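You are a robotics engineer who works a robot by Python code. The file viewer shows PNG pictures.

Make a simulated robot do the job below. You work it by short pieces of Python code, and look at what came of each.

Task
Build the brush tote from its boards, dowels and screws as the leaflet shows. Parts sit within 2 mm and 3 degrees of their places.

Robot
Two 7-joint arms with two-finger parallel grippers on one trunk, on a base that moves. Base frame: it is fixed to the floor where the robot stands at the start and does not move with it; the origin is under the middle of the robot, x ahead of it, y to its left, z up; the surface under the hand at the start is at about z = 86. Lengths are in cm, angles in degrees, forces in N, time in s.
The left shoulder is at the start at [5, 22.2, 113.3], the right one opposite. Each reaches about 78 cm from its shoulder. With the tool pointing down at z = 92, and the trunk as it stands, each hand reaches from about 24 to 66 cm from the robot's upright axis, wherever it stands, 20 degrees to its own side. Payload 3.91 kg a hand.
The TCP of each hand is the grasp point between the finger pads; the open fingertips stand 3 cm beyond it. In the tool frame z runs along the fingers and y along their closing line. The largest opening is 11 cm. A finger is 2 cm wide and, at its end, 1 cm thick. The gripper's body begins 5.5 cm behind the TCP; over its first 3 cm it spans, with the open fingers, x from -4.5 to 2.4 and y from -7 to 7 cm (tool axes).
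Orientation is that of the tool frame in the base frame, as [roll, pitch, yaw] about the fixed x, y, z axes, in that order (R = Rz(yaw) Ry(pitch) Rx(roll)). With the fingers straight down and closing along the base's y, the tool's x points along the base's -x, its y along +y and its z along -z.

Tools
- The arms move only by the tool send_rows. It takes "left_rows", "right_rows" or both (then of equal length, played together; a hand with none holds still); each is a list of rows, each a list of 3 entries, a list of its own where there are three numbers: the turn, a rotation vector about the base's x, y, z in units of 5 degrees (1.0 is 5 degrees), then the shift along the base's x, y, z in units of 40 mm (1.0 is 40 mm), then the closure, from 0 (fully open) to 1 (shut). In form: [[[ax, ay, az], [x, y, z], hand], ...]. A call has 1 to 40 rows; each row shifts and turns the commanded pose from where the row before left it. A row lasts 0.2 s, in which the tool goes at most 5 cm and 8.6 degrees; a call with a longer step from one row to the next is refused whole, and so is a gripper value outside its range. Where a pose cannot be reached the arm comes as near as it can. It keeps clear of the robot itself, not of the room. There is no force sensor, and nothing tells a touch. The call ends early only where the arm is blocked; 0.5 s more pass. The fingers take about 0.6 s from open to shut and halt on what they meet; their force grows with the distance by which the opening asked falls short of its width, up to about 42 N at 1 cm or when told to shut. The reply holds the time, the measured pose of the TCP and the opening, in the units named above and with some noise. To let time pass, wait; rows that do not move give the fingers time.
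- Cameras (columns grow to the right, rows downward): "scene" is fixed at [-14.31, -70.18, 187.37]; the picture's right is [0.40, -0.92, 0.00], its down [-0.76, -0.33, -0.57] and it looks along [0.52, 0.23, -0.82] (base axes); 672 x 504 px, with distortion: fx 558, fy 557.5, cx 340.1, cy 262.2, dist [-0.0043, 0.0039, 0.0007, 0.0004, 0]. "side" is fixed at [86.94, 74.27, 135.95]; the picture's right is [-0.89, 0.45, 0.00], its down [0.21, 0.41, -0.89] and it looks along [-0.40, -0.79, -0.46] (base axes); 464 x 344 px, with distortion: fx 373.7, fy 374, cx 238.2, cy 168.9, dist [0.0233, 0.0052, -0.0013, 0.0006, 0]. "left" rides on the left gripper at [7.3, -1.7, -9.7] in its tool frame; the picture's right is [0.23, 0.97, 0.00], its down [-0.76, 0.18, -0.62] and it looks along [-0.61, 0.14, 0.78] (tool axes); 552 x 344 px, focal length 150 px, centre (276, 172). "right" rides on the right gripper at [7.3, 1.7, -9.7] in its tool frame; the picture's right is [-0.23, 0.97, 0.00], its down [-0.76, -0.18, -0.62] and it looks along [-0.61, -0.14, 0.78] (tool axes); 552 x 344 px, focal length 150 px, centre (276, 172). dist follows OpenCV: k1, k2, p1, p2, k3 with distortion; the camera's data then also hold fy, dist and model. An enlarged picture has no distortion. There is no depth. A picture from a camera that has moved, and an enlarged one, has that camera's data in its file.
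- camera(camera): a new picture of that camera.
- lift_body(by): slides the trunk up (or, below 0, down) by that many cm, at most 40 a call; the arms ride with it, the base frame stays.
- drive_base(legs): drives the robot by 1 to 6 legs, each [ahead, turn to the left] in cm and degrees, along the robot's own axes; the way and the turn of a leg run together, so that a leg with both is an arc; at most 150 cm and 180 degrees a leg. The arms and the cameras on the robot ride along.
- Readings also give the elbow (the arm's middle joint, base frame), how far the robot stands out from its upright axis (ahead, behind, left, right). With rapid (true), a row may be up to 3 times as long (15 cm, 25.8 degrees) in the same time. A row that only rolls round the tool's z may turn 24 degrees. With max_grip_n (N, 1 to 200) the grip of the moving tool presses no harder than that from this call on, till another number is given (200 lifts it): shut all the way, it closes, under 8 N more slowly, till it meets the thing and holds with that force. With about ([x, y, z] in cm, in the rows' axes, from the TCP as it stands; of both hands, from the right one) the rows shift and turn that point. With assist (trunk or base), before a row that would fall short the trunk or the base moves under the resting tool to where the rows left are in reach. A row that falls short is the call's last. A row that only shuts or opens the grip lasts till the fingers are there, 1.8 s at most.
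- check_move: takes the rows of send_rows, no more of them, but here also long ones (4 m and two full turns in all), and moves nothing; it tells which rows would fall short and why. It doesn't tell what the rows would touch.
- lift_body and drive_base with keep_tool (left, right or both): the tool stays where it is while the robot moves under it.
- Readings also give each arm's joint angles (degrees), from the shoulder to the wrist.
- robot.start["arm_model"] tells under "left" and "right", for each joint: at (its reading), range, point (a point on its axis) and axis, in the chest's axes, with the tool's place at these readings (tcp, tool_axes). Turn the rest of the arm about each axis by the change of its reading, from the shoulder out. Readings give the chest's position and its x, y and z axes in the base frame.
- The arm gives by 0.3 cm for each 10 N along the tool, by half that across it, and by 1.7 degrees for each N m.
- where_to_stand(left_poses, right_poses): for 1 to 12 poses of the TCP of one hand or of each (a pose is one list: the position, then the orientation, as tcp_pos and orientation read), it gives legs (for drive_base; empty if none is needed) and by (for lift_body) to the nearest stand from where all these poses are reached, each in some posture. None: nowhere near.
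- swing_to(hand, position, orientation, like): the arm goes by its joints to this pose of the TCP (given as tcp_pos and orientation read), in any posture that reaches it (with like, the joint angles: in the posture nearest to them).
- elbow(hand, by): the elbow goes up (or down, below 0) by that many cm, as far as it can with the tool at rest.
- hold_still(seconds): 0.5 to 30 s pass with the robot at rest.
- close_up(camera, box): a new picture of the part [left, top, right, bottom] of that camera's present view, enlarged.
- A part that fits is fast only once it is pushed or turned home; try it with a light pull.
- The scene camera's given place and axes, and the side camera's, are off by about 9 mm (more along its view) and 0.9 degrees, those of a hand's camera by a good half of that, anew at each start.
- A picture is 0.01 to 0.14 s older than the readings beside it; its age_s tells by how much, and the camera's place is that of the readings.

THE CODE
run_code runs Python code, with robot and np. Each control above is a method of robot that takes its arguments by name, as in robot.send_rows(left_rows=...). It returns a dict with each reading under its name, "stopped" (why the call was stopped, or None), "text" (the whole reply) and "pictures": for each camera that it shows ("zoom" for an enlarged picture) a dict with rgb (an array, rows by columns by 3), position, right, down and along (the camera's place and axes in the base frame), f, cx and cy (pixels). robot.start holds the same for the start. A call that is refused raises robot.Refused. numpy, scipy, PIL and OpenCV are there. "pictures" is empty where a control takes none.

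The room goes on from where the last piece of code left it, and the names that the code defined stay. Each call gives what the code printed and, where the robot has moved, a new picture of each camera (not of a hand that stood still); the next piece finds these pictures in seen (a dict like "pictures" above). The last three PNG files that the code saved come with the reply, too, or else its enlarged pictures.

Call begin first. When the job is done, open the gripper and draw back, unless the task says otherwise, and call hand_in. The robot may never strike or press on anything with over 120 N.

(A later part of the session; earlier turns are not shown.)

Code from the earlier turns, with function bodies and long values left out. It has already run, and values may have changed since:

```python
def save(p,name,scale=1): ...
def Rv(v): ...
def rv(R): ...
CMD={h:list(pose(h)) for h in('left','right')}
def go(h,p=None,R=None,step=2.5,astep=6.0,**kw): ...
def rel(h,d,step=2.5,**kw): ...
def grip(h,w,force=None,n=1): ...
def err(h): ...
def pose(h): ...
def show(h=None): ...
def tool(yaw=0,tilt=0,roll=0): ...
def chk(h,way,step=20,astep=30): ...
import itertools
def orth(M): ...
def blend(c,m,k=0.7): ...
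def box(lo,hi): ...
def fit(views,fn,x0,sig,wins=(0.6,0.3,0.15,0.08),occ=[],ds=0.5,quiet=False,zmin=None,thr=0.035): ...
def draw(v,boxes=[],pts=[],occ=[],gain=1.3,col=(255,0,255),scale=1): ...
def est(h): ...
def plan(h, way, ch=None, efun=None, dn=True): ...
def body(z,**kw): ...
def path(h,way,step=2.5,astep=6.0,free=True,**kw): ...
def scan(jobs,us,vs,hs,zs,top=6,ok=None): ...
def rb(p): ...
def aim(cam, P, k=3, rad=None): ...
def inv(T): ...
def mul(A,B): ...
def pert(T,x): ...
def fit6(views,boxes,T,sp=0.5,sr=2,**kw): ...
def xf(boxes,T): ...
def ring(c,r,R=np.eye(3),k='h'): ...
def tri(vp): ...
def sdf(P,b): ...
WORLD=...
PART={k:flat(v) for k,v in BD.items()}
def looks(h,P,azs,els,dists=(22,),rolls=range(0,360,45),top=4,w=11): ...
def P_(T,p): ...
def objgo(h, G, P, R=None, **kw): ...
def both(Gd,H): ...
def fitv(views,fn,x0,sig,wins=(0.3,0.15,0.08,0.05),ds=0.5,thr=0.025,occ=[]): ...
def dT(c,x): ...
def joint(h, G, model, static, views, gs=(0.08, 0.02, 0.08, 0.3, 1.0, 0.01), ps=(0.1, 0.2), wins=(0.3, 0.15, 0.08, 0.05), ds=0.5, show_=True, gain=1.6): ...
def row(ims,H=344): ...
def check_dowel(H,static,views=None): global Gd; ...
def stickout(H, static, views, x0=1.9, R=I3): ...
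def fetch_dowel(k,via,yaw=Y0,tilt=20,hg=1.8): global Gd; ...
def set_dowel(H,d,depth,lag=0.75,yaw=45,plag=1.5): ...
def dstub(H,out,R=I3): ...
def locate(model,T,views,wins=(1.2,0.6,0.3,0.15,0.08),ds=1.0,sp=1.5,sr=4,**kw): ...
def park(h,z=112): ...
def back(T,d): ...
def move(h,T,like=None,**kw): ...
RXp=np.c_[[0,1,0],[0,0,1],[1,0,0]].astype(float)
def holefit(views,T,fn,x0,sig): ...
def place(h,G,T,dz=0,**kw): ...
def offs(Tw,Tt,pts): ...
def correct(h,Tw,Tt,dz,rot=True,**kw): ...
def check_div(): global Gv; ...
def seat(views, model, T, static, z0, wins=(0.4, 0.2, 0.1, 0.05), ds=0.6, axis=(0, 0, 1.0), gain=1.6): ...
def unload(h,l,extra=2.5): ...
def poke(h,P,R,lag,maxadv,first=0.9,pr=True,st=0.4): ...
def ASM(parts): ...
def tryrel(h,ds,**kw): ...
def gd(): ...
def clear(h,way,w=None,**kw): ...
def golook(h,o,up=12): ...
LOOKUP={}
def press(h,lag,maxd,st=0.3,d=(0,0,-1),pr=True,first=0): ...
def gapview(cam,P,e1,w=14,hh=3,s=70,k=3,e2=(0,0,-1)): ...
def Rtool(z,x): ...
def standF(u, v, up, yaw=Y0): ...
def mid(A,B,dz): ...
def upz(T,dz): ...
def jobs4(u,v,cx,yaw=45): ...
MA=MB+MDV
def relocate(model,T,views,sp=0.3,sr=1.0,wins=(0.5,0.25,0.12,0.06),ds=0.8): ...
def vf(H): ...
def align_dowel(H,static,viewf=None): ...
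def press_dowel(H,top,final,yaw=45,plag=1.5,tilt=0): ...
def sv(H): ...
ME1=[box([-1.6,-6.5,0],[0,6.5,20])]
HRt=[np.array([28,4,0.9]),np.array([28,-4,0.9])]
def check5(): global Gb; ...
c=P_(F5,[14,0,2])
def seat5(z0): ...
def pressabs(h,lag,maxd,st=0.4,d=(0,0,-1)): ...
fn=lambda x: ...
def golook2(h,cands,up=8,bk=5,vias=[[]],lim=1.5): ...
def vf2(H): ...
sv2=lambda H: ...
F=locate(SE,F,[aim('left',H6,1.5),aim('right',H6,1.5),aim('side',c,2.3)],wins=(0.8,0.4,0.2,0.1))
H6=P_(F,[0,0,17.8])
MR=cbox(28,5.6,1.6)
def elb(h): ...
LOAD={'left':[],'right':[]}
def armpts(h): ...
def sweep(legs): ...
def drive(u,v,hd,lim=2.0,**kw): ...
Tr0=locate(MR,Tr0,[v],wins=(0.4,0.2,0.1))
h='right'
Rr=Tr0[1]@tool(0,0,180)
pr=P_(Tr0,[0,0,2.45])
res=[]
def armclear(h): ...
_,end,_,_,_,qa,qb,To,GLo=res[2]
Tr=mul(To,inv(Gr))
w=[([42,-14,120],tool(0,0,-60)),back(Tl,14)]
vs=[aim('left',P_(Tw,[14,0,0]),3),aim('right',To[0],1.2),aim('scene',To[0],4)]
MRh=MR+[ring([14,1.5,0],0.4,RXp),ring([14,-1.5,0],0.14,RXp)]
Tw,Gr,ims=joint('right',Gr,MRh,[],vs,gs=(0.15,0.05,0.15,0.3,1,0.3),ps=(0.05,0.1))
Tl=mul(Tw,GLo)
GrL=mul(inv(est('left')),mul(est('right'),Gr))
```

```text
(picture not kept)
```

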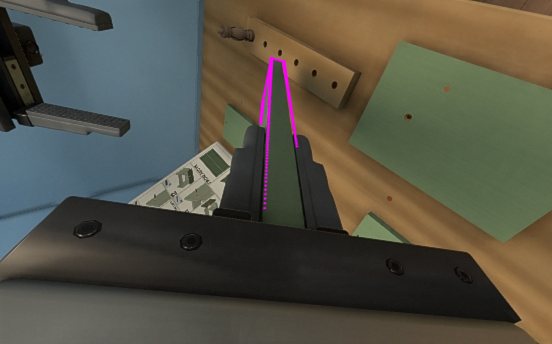

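```python
print(armclear('left'));body(121.5);print(armclear('left'))
GrL=(np.array([GrL[0][0],0,GrL[0][2]]),Rv([0,0.0,0])@orth(np.array([[GrL[1][0,0],1,0],[0,0,-1],[-1,GrL[1][2,1],0]])))
RAILP=(np.array([14,0,16.3]),np.c_[[1,0,0],[0,0,1],[0,-1,0]].astype(float))
Trl=mul(F,RAILP);Tt=mul(Trl,inv(GrL))
w=[([49,-28,119],Tt[1]),upz(Tt,7)]
print(clear('left',[CMD['left']]+w,load=LOAD['left'],lim=3),chk('left',w+[Tt]))
path('left',w,step=2,astep=5);show('left');print(armclear('left'))
grip('right',11)
PART['railh']=xf(MR,mul(est('left'),GrL))
o=looks('right',H6+[0,1,2],[-130,-115,-60,-45],[18,28],dists=(22,),top=5)
```

```text
(np.float64(1.0), 'base')
chest [  6.889 -34.077 121.56 ] [49.8, 29.3, 44.7, 53.1]
(np.float64(4.6), 'base')
5.0500562217174085 every row is in reach
left [ 47.96 -11.2  117.57] err [-0.17 -0.06  0.08] [ 0.1 -0.1  0.1] w 1.6 q [ 130   50 -112  105  -64   93  -41]
(np.float64(15.4), 'base')
((-115, 28, 22, 0), 31.7, np.float64(5.1), array([  86.,    9., -104.,  105.,   41.,  -39.,   56.]))
((-115, 18, 22, 0), 31.1, np.float64(5.9), array([  86.,   12., -114.,  110.,    9.,  -33.,   84.]))
((-60, 18, 22, 315), 30.2, np.float64(3.9), array([  78.,    7., -103.,   64.,  -24.,   49.,   40.]))
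((-130, 28, 22, 0), 27.4, np.float64(5.6), array([ 72.,   4., -94., 109.,  27., -65.,  65.]))
((-130, 18, 22, 0), 29.4, np.float64(3.5), array([  78.,    6., -108.,  114.,    8.,  -59.,   87.]))
at 950 s; pictures: scene, right, left, side
```

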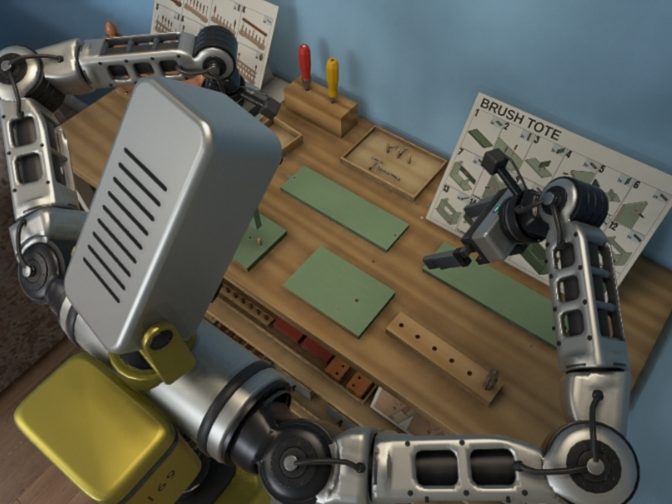

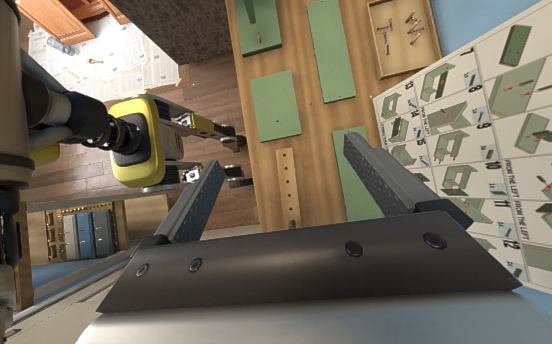

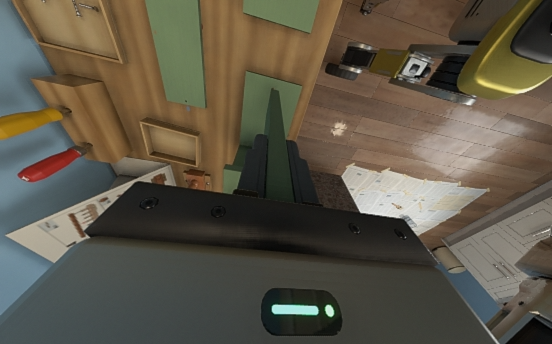

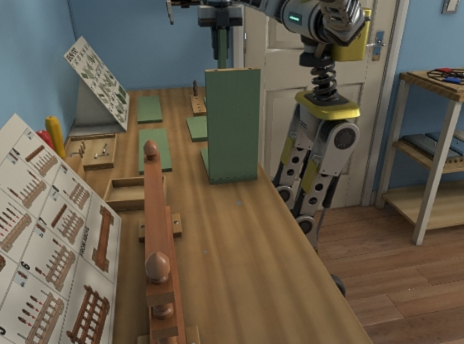

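```python
cand=sorted(o,key=lambda x:x[1][0])
try: golook2('right',cand,vias=[[],[([45,-45,108],tool(30,30,90))],[([45,-45,108],tool(50,45,0))]])
except RuntimeError: golook('right',cand[0])
show('right');print(armclear('right'),elb('right'))
SE7=MA+ME1+dstub([0,0,17.8],1.92,RXp)+[ring([0,0,14.8],0.19,RXp)]
vs=[aim('right',H6+[0,5,4],1.3),aim('side',c,2.3),aim('left',H6,2)]
for v in vs: v.occ=v.occ+PART['railh']
F=locate(SE7,F,vs,wins=(0.5,0.25,0.12));H6=P_(F,[0,0,17.8]);Trl=mul(F,RAILP)
def check7():
    global GrL
    vs=[aim('right',H6+[0,1.5,2],3),aim('right',H6+[0,6,10],1.2),aim('left',H6,3)]
    Tw,GrL,ims=joint('left',GrL,MR,xf(SE7,F),vs,gs=(0.08,0.01,0.1,0.1,0.4,0.1),ps=(0.12,0.25),ds=0.6)
    offs(Tw,Trl,[[-14,1.5,0],[-14,-1.5,0]]);return Tw,ims
place('left',GrL,Trl,3.0,step=1.2);Tw,ims=check7()
correct('left',Tw,Trl,2.3,step=0.5);Tw,ims=check7();save(row(ims),'a.png')
```

```text
look (-130, 28, 22, 0)
right [ 43.86 -17.2   99.92] err [-0.04 -0.01  0.  ] [0.  0.2 0.2] w 10.95 q [  95   -1 -113  109 -149   52  -90]
(np.float64(14.9), 'railh') [ 41.598 -53.925 123.79 ]
 fit [-0.073 -0.106  0.106] n 333 med 0.038 sd [0.01 0.01 0.05]
 joint n 643 med 0.013 hand [-0.01  0.   -0.06 -0.11  0.05 -0.07] grasp [-0.12 -0.01 -0.04  0.12  0.39 -0.1 ]
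  off [-0.003 -0.071  3.06 ]  off [-0.007 -0.071  3.038]  rot [-0.42 -0.14  0.08]
 joint n 628 med 0.012 hand [-0.   -0.08 -0.06 -0.21  0.12 -0.03] grasp [-0.01 -0.   -0.    0.02  0.11 -0.03]
  off [-0.004 -0.075  2.268]  off [-0.011 -0.075  2.238]  rot [-0.57 -0.04  0.13]
at 958 s; pictures: scene, right, left, side, t.png, a.png
```

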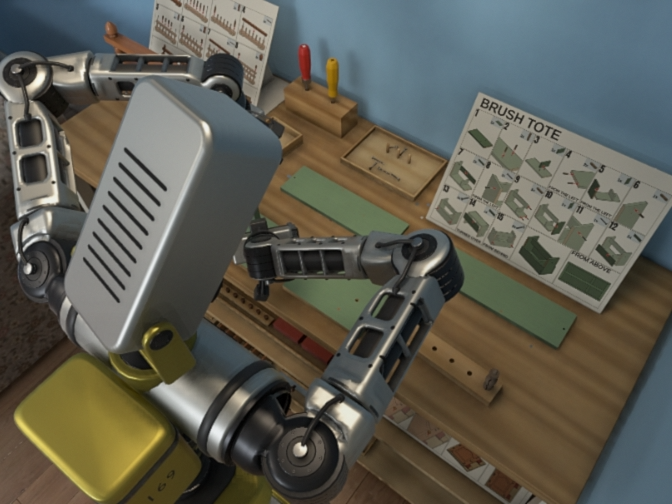

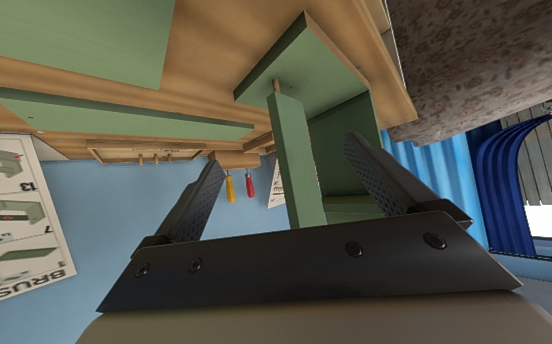

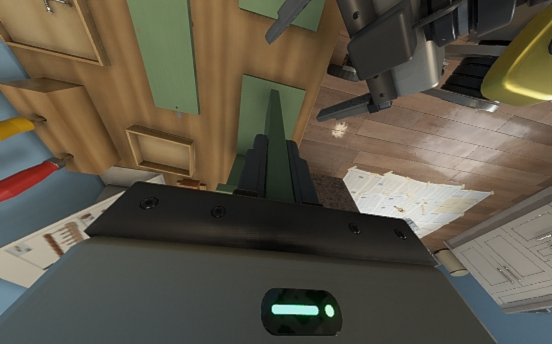

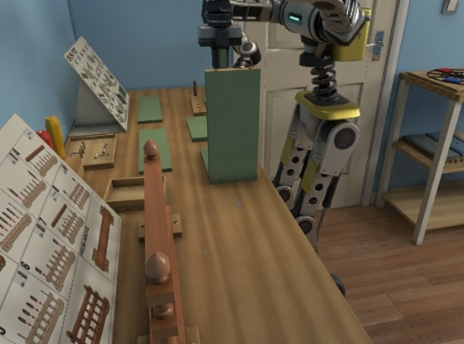

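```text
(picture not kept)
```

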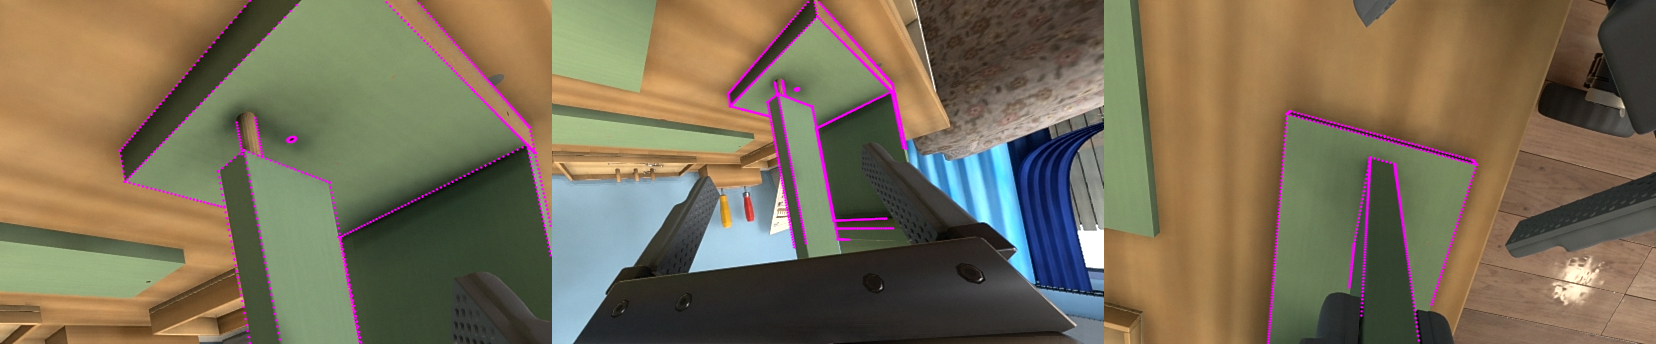

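```python
correct('left',Tw,Trl,2.15,step=0.5);Tw,ims=check7()
correct('left',Tw,Trl,1.9,step=0.25)
log=press('left',0.85,2.2);show('left')
Tw,ims=check7();save(row(ims),'a.png')
```

```text
joint n 599 med 0.009 hand [ 0.02 -0.05 -0.06 -0.2   0.13 -0.11] grasp [-0.01 -0.   -0.03  0.01 -0.03  0.03]
  off [-0.092 -0.009  2.211]  off [-0.072 -0.009  2.222]  rot [ 0.21  0.22 -0.37]
 (adv,lag) 0.30,0.00 0.48,0.12 0.59,0.31 0.58,0.62 0.73,0.77 0.93,0.75 0.94,0.94
left [ 48.21 -11.37 111.42] err [-0.03  0.02  1.03] [ 0.1  0.  -0.2] w 1.6 q [ 124   50 -116  108  -70   86  -39]
 joint n 578 med 0.012 hand [-0.1   0.05  0.15 -0.2  -0.16 -0.01] grasp [-0.    0.    0.05  0.04  0.11 -0.  ]
  off [0.086 0.139 0.878]  off [0.08  0.14  0.884]  rot [ 0.1  -0.38  0.12]
at 964 s; pictures: scene, left, side, t.png, a.png
```

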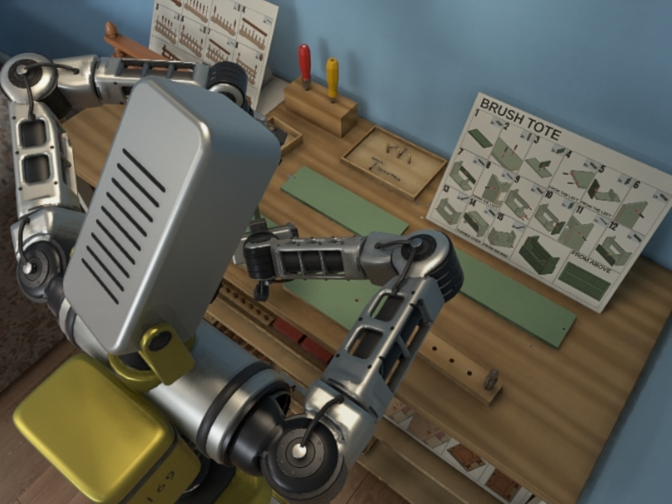

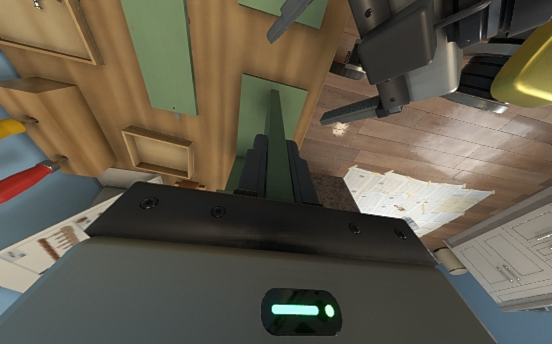

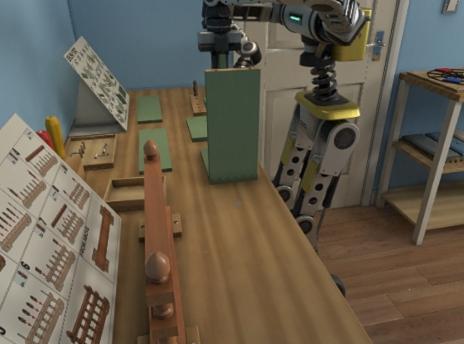

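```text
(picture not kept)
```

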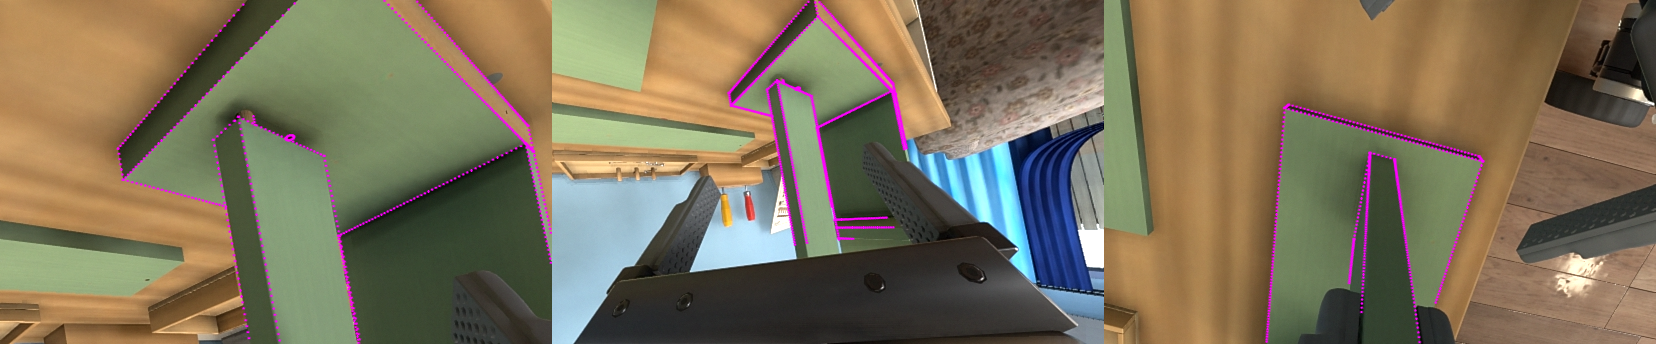

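```python
log=pressabs('left',2.45,3.4);show('left')
def check7():
    global GrL
    vs=[aim('right',H6+[0,1.5,2],3),aim('right',H6+[0,6,10],1.2),aim('left',H6,3)]
    Tw,GrL,ims=joint('left',GrL,MR,xf(MA+ME1,F),vs,gs=(0.05,0.01,0.3,0.1,0.3,0.1),ps=(0.12,0.3),ds=0.6)
    offs(Tw,Trl,[[-14,1.5,0],[-14,-1.5,0]]);return Tw,ims
Tw,ims=check7();save(row([draw(aim('right',H6+[0,1.5,0],6),gain=1.8),ims[0]]),'a.png');print(GrL[0])
```

```text
(adv,lag) 0.23,1.20 0.45,1.38 0.68,1.55 0.73,1.90 0.86,2.17 1.08,2.33 1.16,2.47
left [ 48.26 -11.52 110.26] err [ 0.01 -0.13  2.47] [-0.4 -0.  -0.1] w 1.61 q [ 123   50 -118  109  -71   83  -39]
 joint n 464 med 0.013 hand [-0.06  0.03 -0.02 -0.29 -0.16 -0.05] grasp [-0.16 -0.    0.01  0.01 -0.55 -0.  ]
  off [ 0.192  0.144 -0.915]  off [ 0.184  0.144 -0.904]  rot [ 0.21 -0.46  0.15]
[-1.88  -0.02   8.807]
at 967 s; pictures: scene, left, side, t.png, a.png
```

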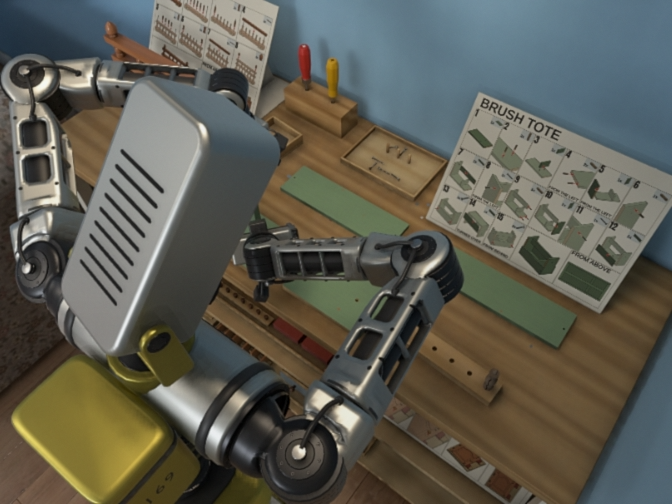

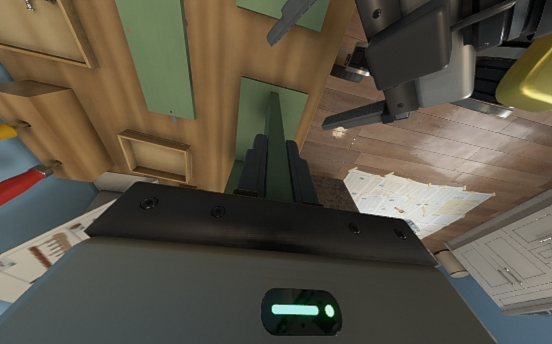

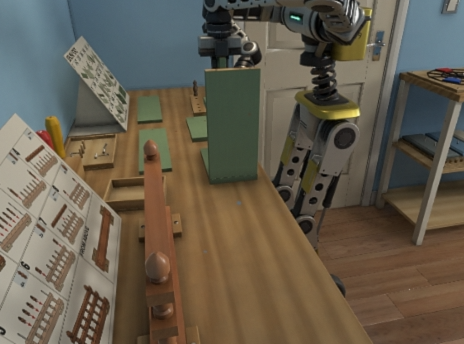

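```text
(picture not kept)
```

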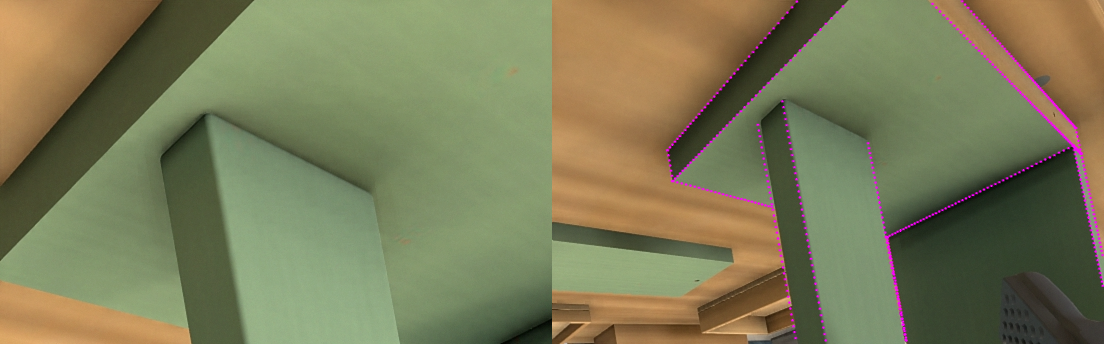

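```python
def est(h):
    e=err(h)
    if np.linalg.norm(e[0])>0.35 or np.linalg.norm(e[1])>0.8: return pose(h)
    return blend(CMD[h],pose(h))
def twist(h,a,**kw): return go(h,None,Rv([0,0,a])@CMD[h][1],free=False,tol=4.5,check=False,**kw)
for a in(2,-4,3,-1):
    twist('left',a,astep=1.0);print(a,np.round(pose('left')[0],2),np.round(np.r_[err('left')],2))
log=pressabs('left',2.45,0.6);print(pose('left')[0])
rel('left',[0,0,err('left')[0][2]-0.1],step=0.4,free=False,tol=4.5);show('left')
GrL=(np.array([-1.65,0,8.5]),GrL[1])
Tw,ims=check7();save(row([draw(aim('right',H6+[0,1.5,0],6),gain=1.8),ims[0],ims[2]]),'a.png');print(GrL[0])
```

```text
2 [ 48.23 -11.48 110.21] [-0.02 -0.09  2.42 -0.51 -0.15 -0.5 ]
-4 [ 48.2  -11.45 110.21] [-0.05 -0.06  2.42 -0.62 -0.12  1.  ]
3 [ 48.23 -11.48 110.21] [-0.02 -0.09  2.42 -0.41 -0.04 -0.9 ]
-1 [ 48.21 -11.45 110.21] [-0.04 -0.05  2.42 -0.52 -0.14  0.1 ]
 (adv,lag) 0.00,2.55
[ 48.212 -11.456 110.21 ]
left [ 48.23 -11.46 110.12] err [-0.01 -0.07  0.01] [-0.9 -0.   0.1] w 1.6 q [ 123   51 -117  110  -72   83  -39]
 joint n 526 med 0.012 hand [-0.02  0.13 -0.11 -0.23  0.07 -0.1 ] grasp [-0.14 -0.   -0.11 -0.01 -0.64  0.03]
  off [ 0.098  0.109 -0.002]  off [0.086 0.11  0.013]  rot [ 0.29 -0.23  0.24]
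[-1.793 -0.005  8.387]
at 973 s; pictures: scene, side, t.png, a.png
```

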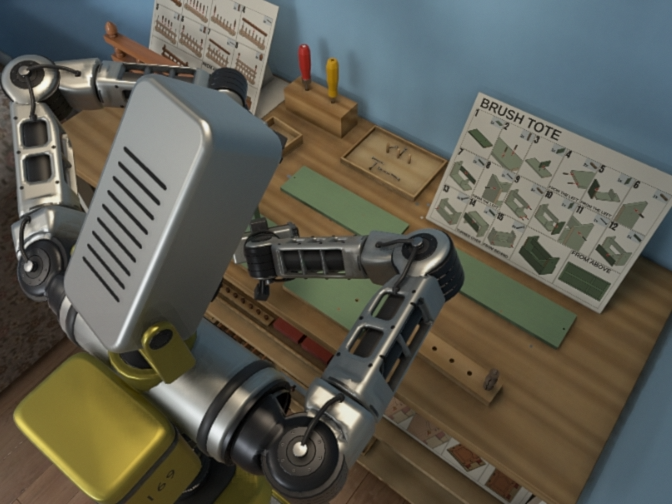

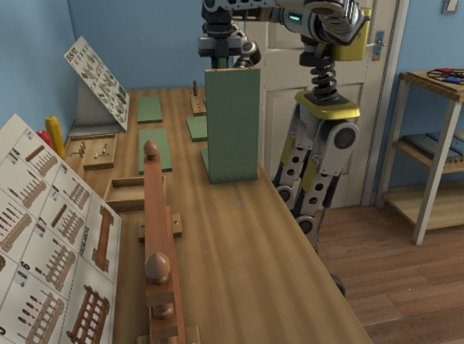

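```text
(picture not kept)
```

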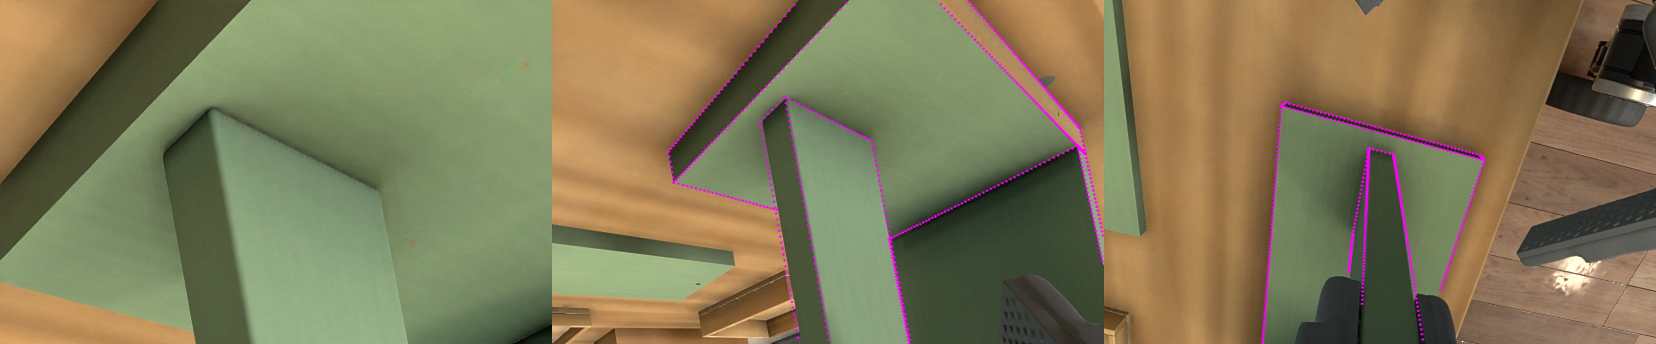

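```python
grip('left',4.5);rel('left',[0,0,11],step=1.5);LOAD['left']=[];PART.pop('railh')
go('left',[48,-8,126],tool(0,0,-90));grip('left',11)
MRL=xf(MR,RAILP)
def lean(model,vs,F,part,T0,wins=(0.5,0.25,0.12,0.06),ds=0.7):
    # pose of a part relative to the rest, each view with its own small error
    def fn(x,k):
        v=vs[k];B=xf(model+xf(part,pert(T0,x[:6])),F);return xf(B,dT(v.tp[0] if v.tp is not None else F[0],x[6+6*k:12+6*k]))
    sig=[0.3]*3+[1.5]*3
    for v in vs: sig+=[0.2]*3+[0.4 if v.tp is not None else 0.3]*3
    x,n,med=fitv(vs,fn,np.zeros(len(sig)),sig,wins,ds);print(' part off',np.round(x[:3],2),'rot',np.round(x[3:6],2),n,'%.3f'%med)
    return pert(T0,x[:6]),[draw(v,fn(x,k),gain=1.6) for k,v in enumerate(vs)]
tp_=P_(F,[28,0,10])
vs=[aim('left',tp_,1.2),aim('left',P_(F,[28,0,16]),2.5),aim('right',H6+[0,1.5,2],3),aim('right',H6+[0,6,10],1.2)]
Tq,ims=lean(MA+ME1+[ring(p,0.4,RXp) for p in HRt],vs,F,MRh,RAILP);print(P_(Tq,[14,1.5,0]),P_(Tq,[-14,1.5,0]),P_(Tq,[-14,-1.5,0]));save(row([ims[0],ims[3]]),'a.png')
```

```text
part off [-0.05 -0.08 -0.13] rot [ 1.19 -0.5  -0.2 ] 938 0.017
[27.939 -0.166 17.794] [-0.06  -0.064 17.549] [-0.033 -0.002 14.55 ]
at 977 s; pictures: scene, left, side, t.png, a.png
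```

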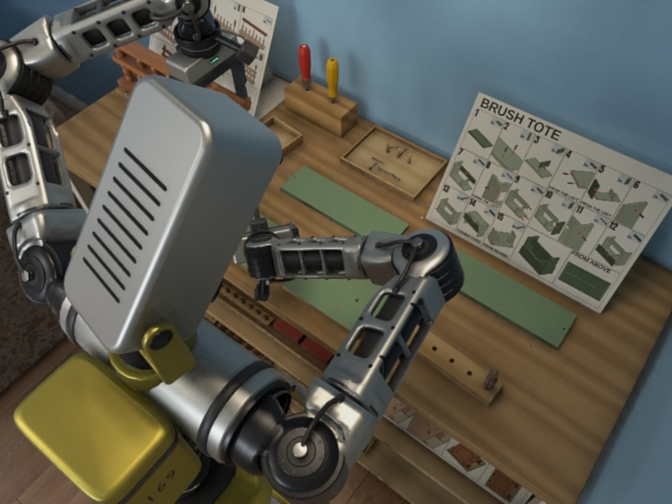

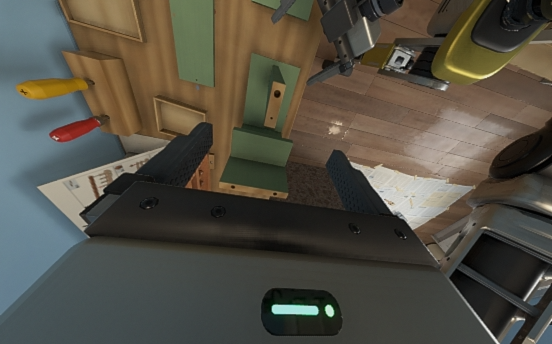

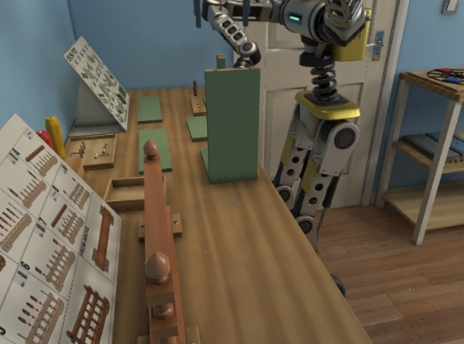

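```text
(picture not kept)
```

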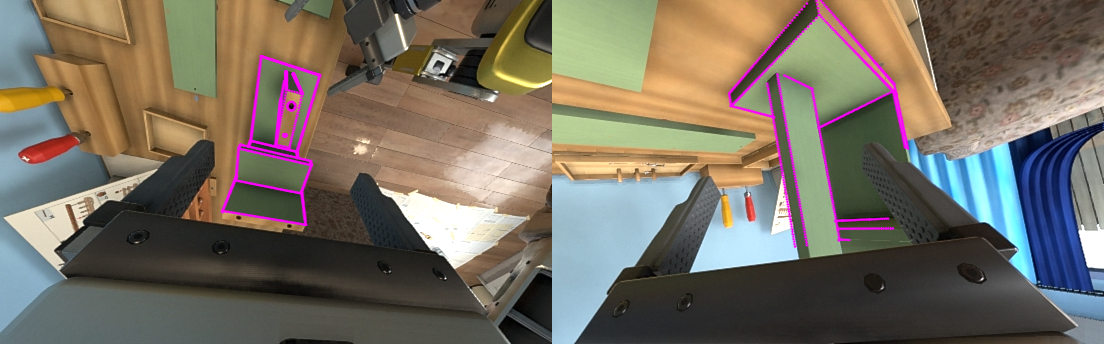

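```python
def fit2d(vs,model,T,**kw): 
    c=P_(T,np.mean([b[0] for b in model],0));f=lambda x:mul(dT(c,[x[0],x[1],0,0,0,x[2]]),T)
    x=fit(vs,lambda x:xf(model,f(x)),[0,0,0],[.5,.5,3],wins=(0.4,0.2,0.1,0.05),ds=0.3,**kw);return f(x)
def topface(lo,hi): return [box(lo,hi)]
occ=xf(MA+MRL,F)
v=aim('left',P_(F,[28,0,16.3]),4);RT_=[box([27.9,-0.8,13.5],[28,0.8,19.1]),ring([28,0,17.8],0.4,RXp),ring([28,0,14.8],0.14,RXp)]
Fa=fit2d([v],RT_,F);i1=draw(v,xf(RT_,Fa))
v=aim('left',P_(F,[0,0,12]),2.5);Fb=fit2d([v],ME1,F,occ=occ);i2=draw(v,xf(ME1,Fb),occ=occ)
v=aim('left',P_(F,[28,0,1]),3);BT_=[box([27.9,-6.5,0],[28,6.5,1.6])]+[ring(p,0.4,RXp) for p in HRt];Fc=fit2d([v],BT_,F);i3=draw(v,xf(BT_,Fc))
for n,T in(('rail top',Fa),('base top',Fc)): D=mul(inv(Fb),T);print(n,np.round(rv(D[1]),2),np.round(P_(D,[28,0,17.8 if n[0]=='r' else 0.9]),2))
save(row([i1,i2,i3]),'a.png')
```

```text
fit [ 0.031 -0.045  0.627] n 67 med 0.008 sd [0.01 0.02 0.37]
 fit [ 0.042 -0.003  0.08 ] n 166 med 0.018 sd [0.01 0.01 0.07]
 fit [-0.089  0.046 -0.715] n 31 med 0.016 sd [0.03 0.03 0.49]
rail top [0.55 0.   0.  ] [28.    0.   17.84]
base top [-0.8  0.   0. ] [28.    0.12  0.85]
at 977 s; pictures: t.png, a.png
```

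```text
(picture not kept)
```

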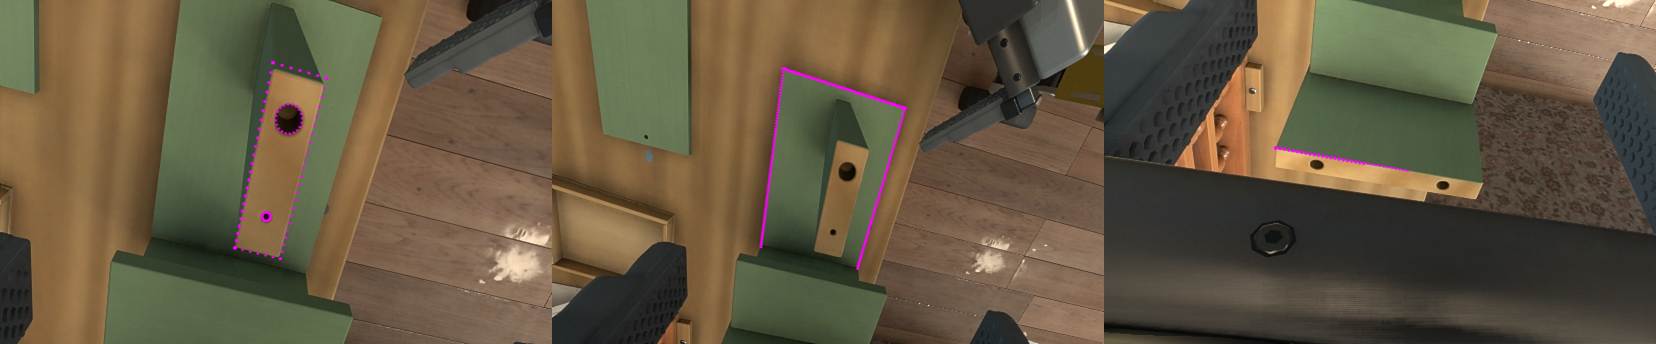

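```python
v=aim('left',P_(F,[28,0,16.3]),4)
fn=lambda x:xf([box([27.9,-x[3]/2,x[4]],[28,x[3]/2,x[5]]),ring([28,0,17.8],0.41,RXp),ring([28,0,x[6]],x[7],RXp)],mul(dT(P_(F,[28,0,17.8]),[x[0],x[1],0,0,0,x[2]]),Fa))
x=fit([v],fn,[0,0,0,1.6,13.5,19,14.8,0.14],[.3,.3,2,.2,.3,.3,.2,.05],wins=(0.3,0.15,0.08,0.05),ds=0.2);save(draw(v,fn(x)),'a.png')
```

```text
fit [ 0.008  0.008 -0.252  1.562 13.528 18.968 14.807  0.123] n 127 med 0.003 sd [0.01 0.02 0.23 0.02 0.04 0.03 0.03 0.01]
at 977 s; pictures: t.png, a.png
```

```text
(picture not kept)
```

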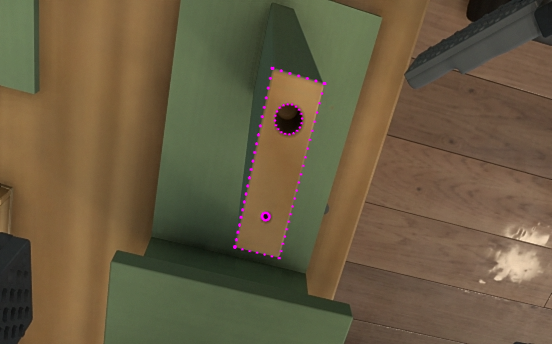

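```python
MRL=[box([0,-0.8,13.5],[28,0.8,19])];A7=MA+ME1+MRL;F=Fb;PART['base']=xf(A7,F)
go('right',*LOOKUP['right'])
def rotway(F0,c,axis,ang,n):
    return [mul(dT(P_(F0,c),np.r_[0,0,0,np.array(axis)*ang*k/n]),F0) for k in range(1,n+1)]
F8=standF(48.3,-8,1)
def flipway(Fa,Fb,Gt,zc=106.5):
    cg=np.array([10,3,0.8]);a=P_(Fa,cg);b=P_(Fb,cg);A=(Fa[0]+[0,0,zc-a[2]],Fa[1]);out=[Fa,A]
    sg=1 if Fa[1][2,0]>0 else -1   # always by way of upright
    ax=Fa[1][:,1]*sg
    for k in range(1,7):
        T=mul(dT(P_(A,cg),np.r_[(b-a)[:2]*k/6,0,ax*30*k]),A);out.append(T)
    out+=[(Fb[0]+[0,0,zc-b[2]],Fb[1]),Fb]
    return out,[mul(T,Gt) for T in out]
OP=[]
for cx in(-1,1):
    zt=np.array([-np.sin(np.radians(20)),-np.cos(np.radians(20)),0]);xt=cx*np.array([-zt[1],zt[0],0])
    Gt=(np.array([11.3,6.5,0.8])+zt*3.2,Rtool(zt,xt));Fs,W=flipway(F,F8,Gt);W=[back(W[0],9)]+W;OP.append((Gt,Fs,W))
    print(cx,np.round(Fs[4][1][:,2],2));o=scan([('left',W)],[-8,0,6],[-35,-25,-15],[20,35,50],[113,121],top=4)
va=aim('scene',[91,5,100],5);vb=aim('left',[91,5,100],4)
save(row([draw(va),draw(vb)],450),'a.png')
```

```text
-1 [ 0. -0.  1.]
19.3 (0, -35, 50, 121) [(19.3, [98, 25, -128, 95, 140, 19, -38])]
16.7 (6, -35, 50, 121) [(16.7, [96, 38, -125, 107, 144, 19, -51])]
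15.3 (-8, -35, 50, 113) [(15.3, [107, 12, -127, 80, 145, 9, -28])]
13.0 (6, -35, 20, 121) [(13.0, [-7, 8, 25, 130, 52, -68, -33])]
1 [ 0. -0.  1.]
32.4 (0, -35, 35, 121) [(32.4, [51, 53, -68, 110, 25, -23, -136])]
31.6 (-8, -35, 20, 121) [(31.6, [41, 60, -55, 107, 21, -25, -131])]
31.5 (-8, -35, 20, 113) [(31.5, [54, 64, -57, 112, 36, -33, -138])]
30.1 (6, -35, 50, 113) [(30.1, [33, 20, -26, 112, -129, 60, -9])]
at 979 s; pictures: scene, right, side, t.png, a.png
```

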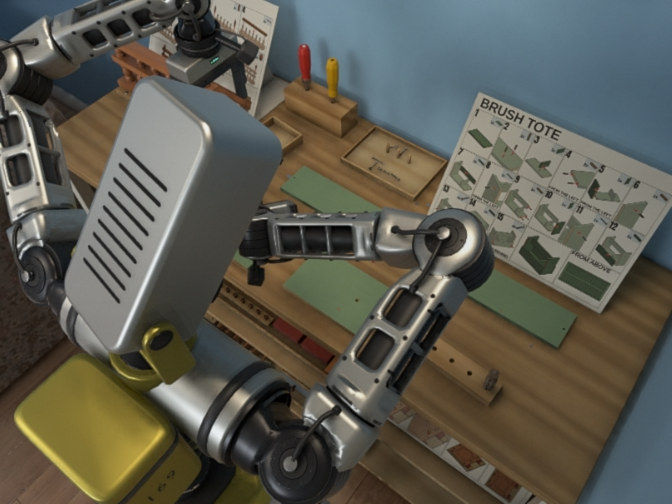

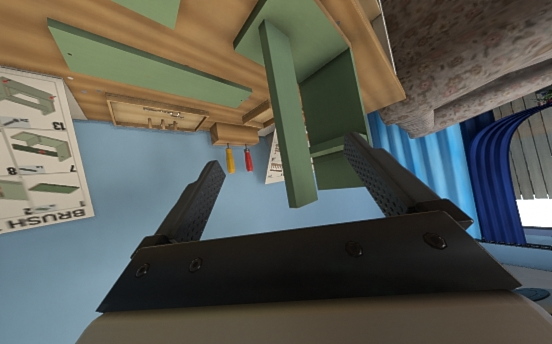

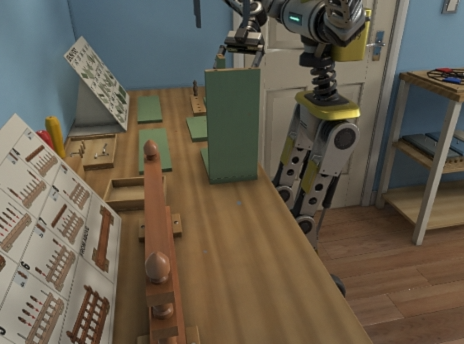

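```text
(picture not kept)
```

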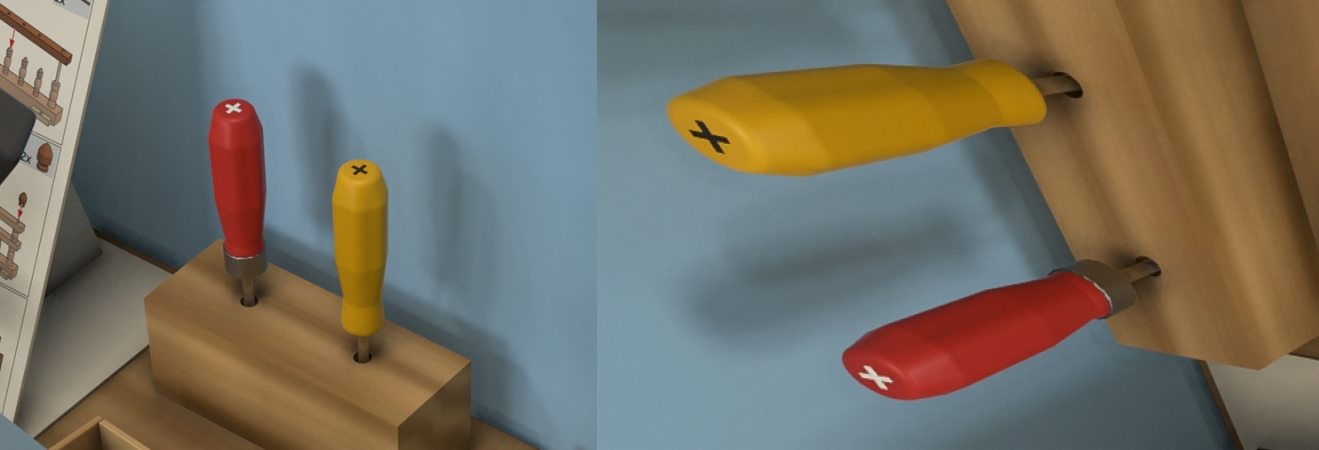

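```python
SD={}
for n,a,b in(('redtop',(262,121.4),(212.5,288.2)),('yeltop',(403.7,191.2),(85.6,104.7)),('redhole',(280,338.5),(419.7,204.9)),('yelhole',(407,401),(356,65))): SD[n],e=tri([(va,a),(vb,b)]);print(n,SD[n],e)
go('right',[44,-45,112],tool(30,30,45));go('right',[42,-60,116],tool(0,5,90));print(elb('right'))
go('left',[36,-8,126],tool(0,0,-90))
drive(0,-35,35);show()
go('right',rb([32,-38,118]),tool(15,5,90));print(elb('right'))
Gt,Fs,W=OP[1];grip('left',5)
m=plan('left',W);print(m)
pre=back(W[0],4);print(clear('left',[CMD['left'],upz(pre,10),pre,W[0]],lim=3),chk('left',[upz(pre,10),pre]+W))
```

```text
redtop [ 91.331   9.496 105.465] [0.04, 0.04]
yeltop [ 90.842   0.413 105.542] [0.02, 0.02]
redhole [91.329  9.465 92.612] [0.01, 0.01]
yelhole [90.849  0.66  93.02 ] [0.03, 0.03]
[ 23.451 -83.002 129.06 ]
base [  0.  -35.1  35.3] ([[0.0, 8.0], [-7.0, 0.0], [0.0, 27.0]], np.float64(3.5), 'rwall')
left [  8.73   3.03 126.04] err [0. 0. 0.] [0. 0. 0.] w 11.04 q [ 148   63 -106  118  -50  109  -32]
right [ 43.71 -36.11 115.88] err [0. 0. 0.] [0. 0. 0.] w 10.95 q [ 126   66 -103  122  -72   96  -34]
[ 37.029 -72.268 124.52 ]
(32.5, array([  58.,   54.,  -79.,  108.,   16.,  -20., -124.]), array([ -9.,  14., 112.]))
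near left {'base': 2.9}
2.8543110707042025 every row is in reach
at 992 s; pictures: scene, right, left, side
```

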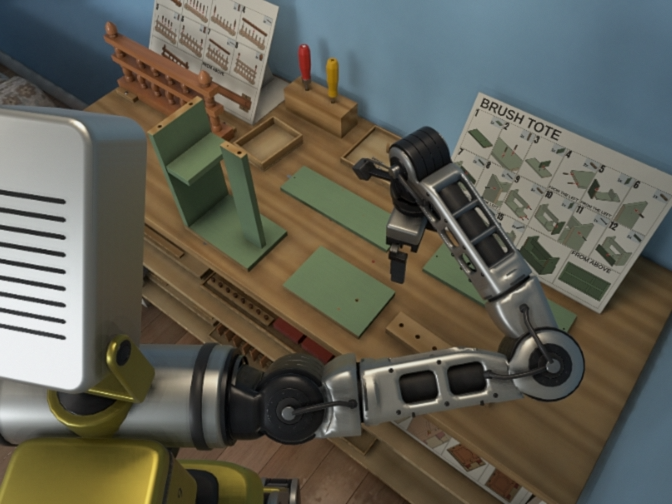

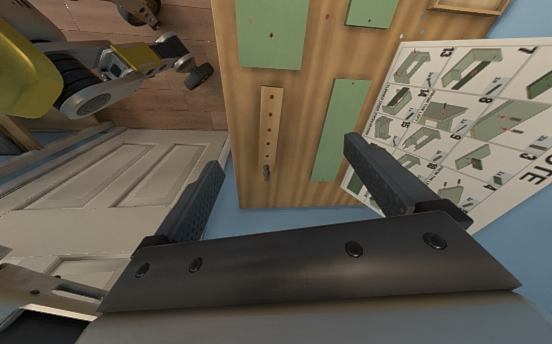

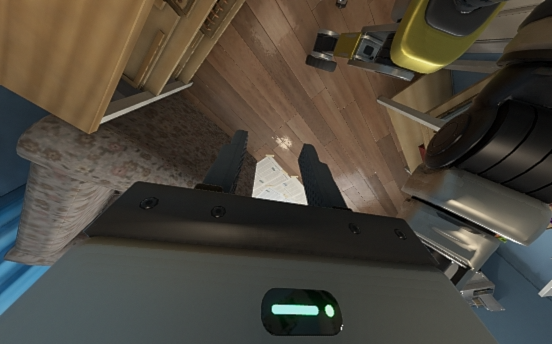

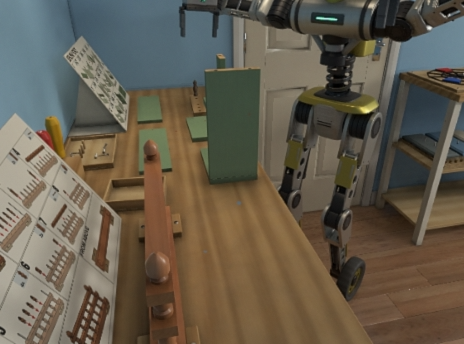

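```python
h='left';path(h,[upz(pre,10),pre,W[0]]);show(h)
vs=[aim('left',P_(F,[10,6,5]),1),aim('side',c,2.3),aim('scene',c,3)]
F=locate(A7,F,vs,wins=(0.4,0.2,0.1));Fs,W=flipway(F,F8,Gt)
go(h,*W[0],step=1.2);print(grip(h,0));show(h);Gb=mul(inv(est(h)),F)
for i in range(3): rel(h,[0,0,0.35],step=0.2,free=False,tol=1);show(h)
vs=[aim('side',c,2.3),aim('scene',c,3)]
Tw=fit6(vs,A7,mul(pose(h),Gb),sp=0.3,sr=3,ds=0.8);print(Tw[0]-F[0],rv(Tw[1]@F[1].T))
save(row([draw(v,xf(A7,Tw)) for v in vs],450),'a.png')
```

```text
left [ 36.86   6.18 100.85] err [ 0.05 -0.03 -0.03] [-0.1 -0.1 -0.1] w 5.01 q [  54   54  -74  108 -159   21   50]
 fit [-0.004  0.054  0.055] n 494 med 0.039 sd [0.01 0.01 0.06]
1.61
left [45.22  6.03 97.8 ] err [ 0.   -0.06 -0.03] [-0.1  0.   0.1] w 1.61 q [  52   35  -68   87 -149   20   31]
left [45.21  6.04 97.81] err [ 0.   -0.05 -0.37] [-0.1  0.   0.1] w 1.62 q [  52   35  -68   88 -149   20   31]
left [45.3   5.99 98.25] err [ 0.09 -0.1  -0.28] [0.7 0.7 0.3] w 1.62 q [  53   36  -68   88 -148   21   31]
left [45.26  6.14 98.78] err [ 0.05  0.05 -0.1 ] [0.5 0.3 0.2] w 1.62 q [  53   36  -67   89 -148   21   31]
 fit [-0.039 -0.071 -0.089 -0.035 -0.13   0.129] n 370 med 0.027 sd [0.02 0.02 0.01 0.06 0.04 0.07]
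[-0.043  0.123  0.872] [0.475 0.154 0.274]
at 1002 s; pictures: scene, left, side, t.png, a.png
```

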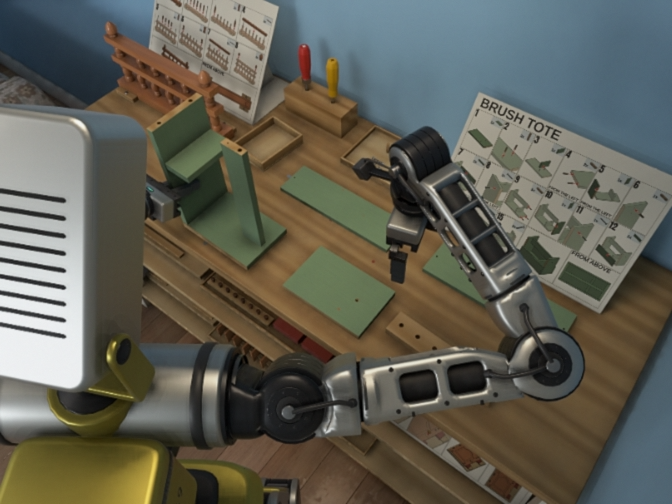

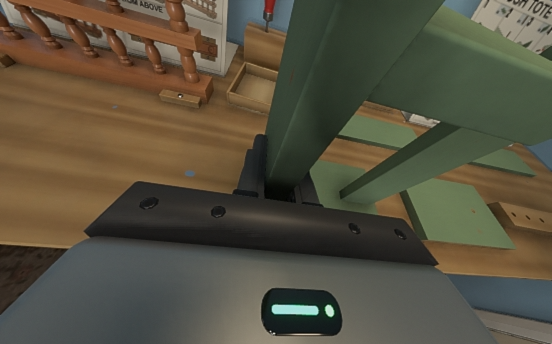

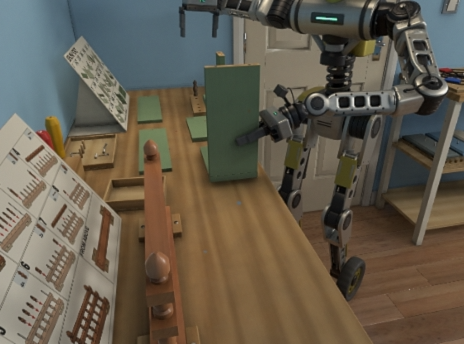

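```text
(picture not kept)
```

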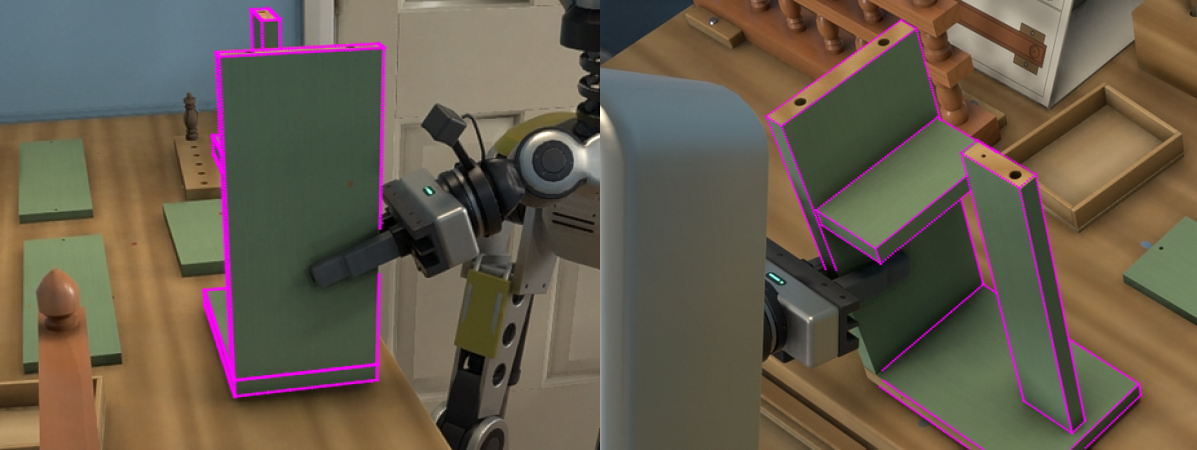

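```python
del PART['base'];LOAD['left']=xf(A7,Gb)
W=[mul(T,inv(Gb)) for T in Fs];print(chk(h,W[1:]),clear(h,W[1:-1],load=LOAD['left'],lim=3))
path(h,W[1:2],step=1.2,free=False);path(h,W[2:5],step=1.5,astep=3,free=False);show(h)
path(h,W[5:9],step=1.5,astep=3,free=False);go(h,*upz(W[-1],1.3),step=0.8,free=False);show(h)
c=P_(F8,[14,0,8]);vs=[aim('side',c,2.2),aim('scene',c,3)]
Tw=fit6(vs,A7,mul(pose(h),Gb),sp=0.3,sr=3,ds=0.8);offs(Tw,F8,[[28,6.5,0],[28,-6.5,0],[28,0,19]])
save(row([draw(v,xf(A7,Tw)) for v in vs],450),'a.png')
```

```text
near left {'table': 2.5}
every row is in reach 2.4799999999999685
left [ 44.73  -0.96 106.58] err [-0.29 -0.2   0.07] [ 0.1 -0.2  0. ] w 1.62 q [ 43  31 -50  91 -71  17  32]
left [ 44.67  -8.11 105.14] err [-0.14 -0.17  0.01] [-0.1 -0.1 -0.3] w 1.61 q [ 13   0 -30  94 -38   7  47]
 fit [ 0.085  0.162  0.13  -0.328  0.37  -0.168] n 411 med 0.021 sd [0.01 0.01 0.01 0.04 0.03 0.05]
  off [-0.205 -0.15   1.475]  off [-0.207 -0.251  1.416]  off [-0.06  -0.204  1.317]  rot [-0.38  0.27 -0.44]
at 1019 s; pictures: scene, left, side, t.png, a.png
```

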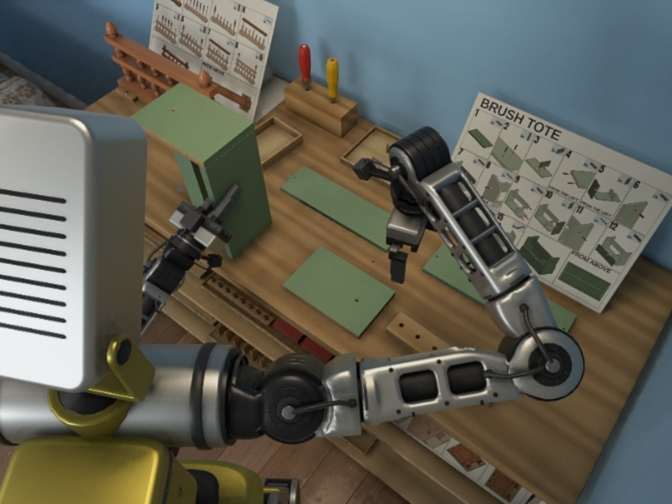

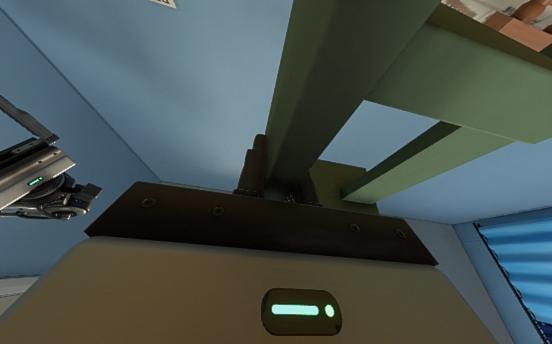

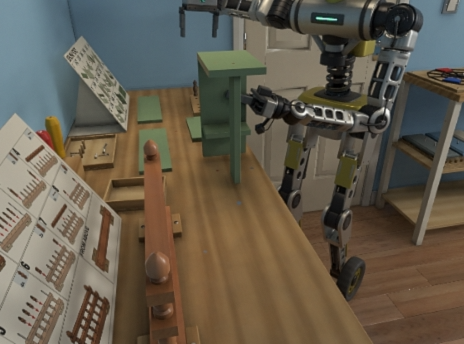

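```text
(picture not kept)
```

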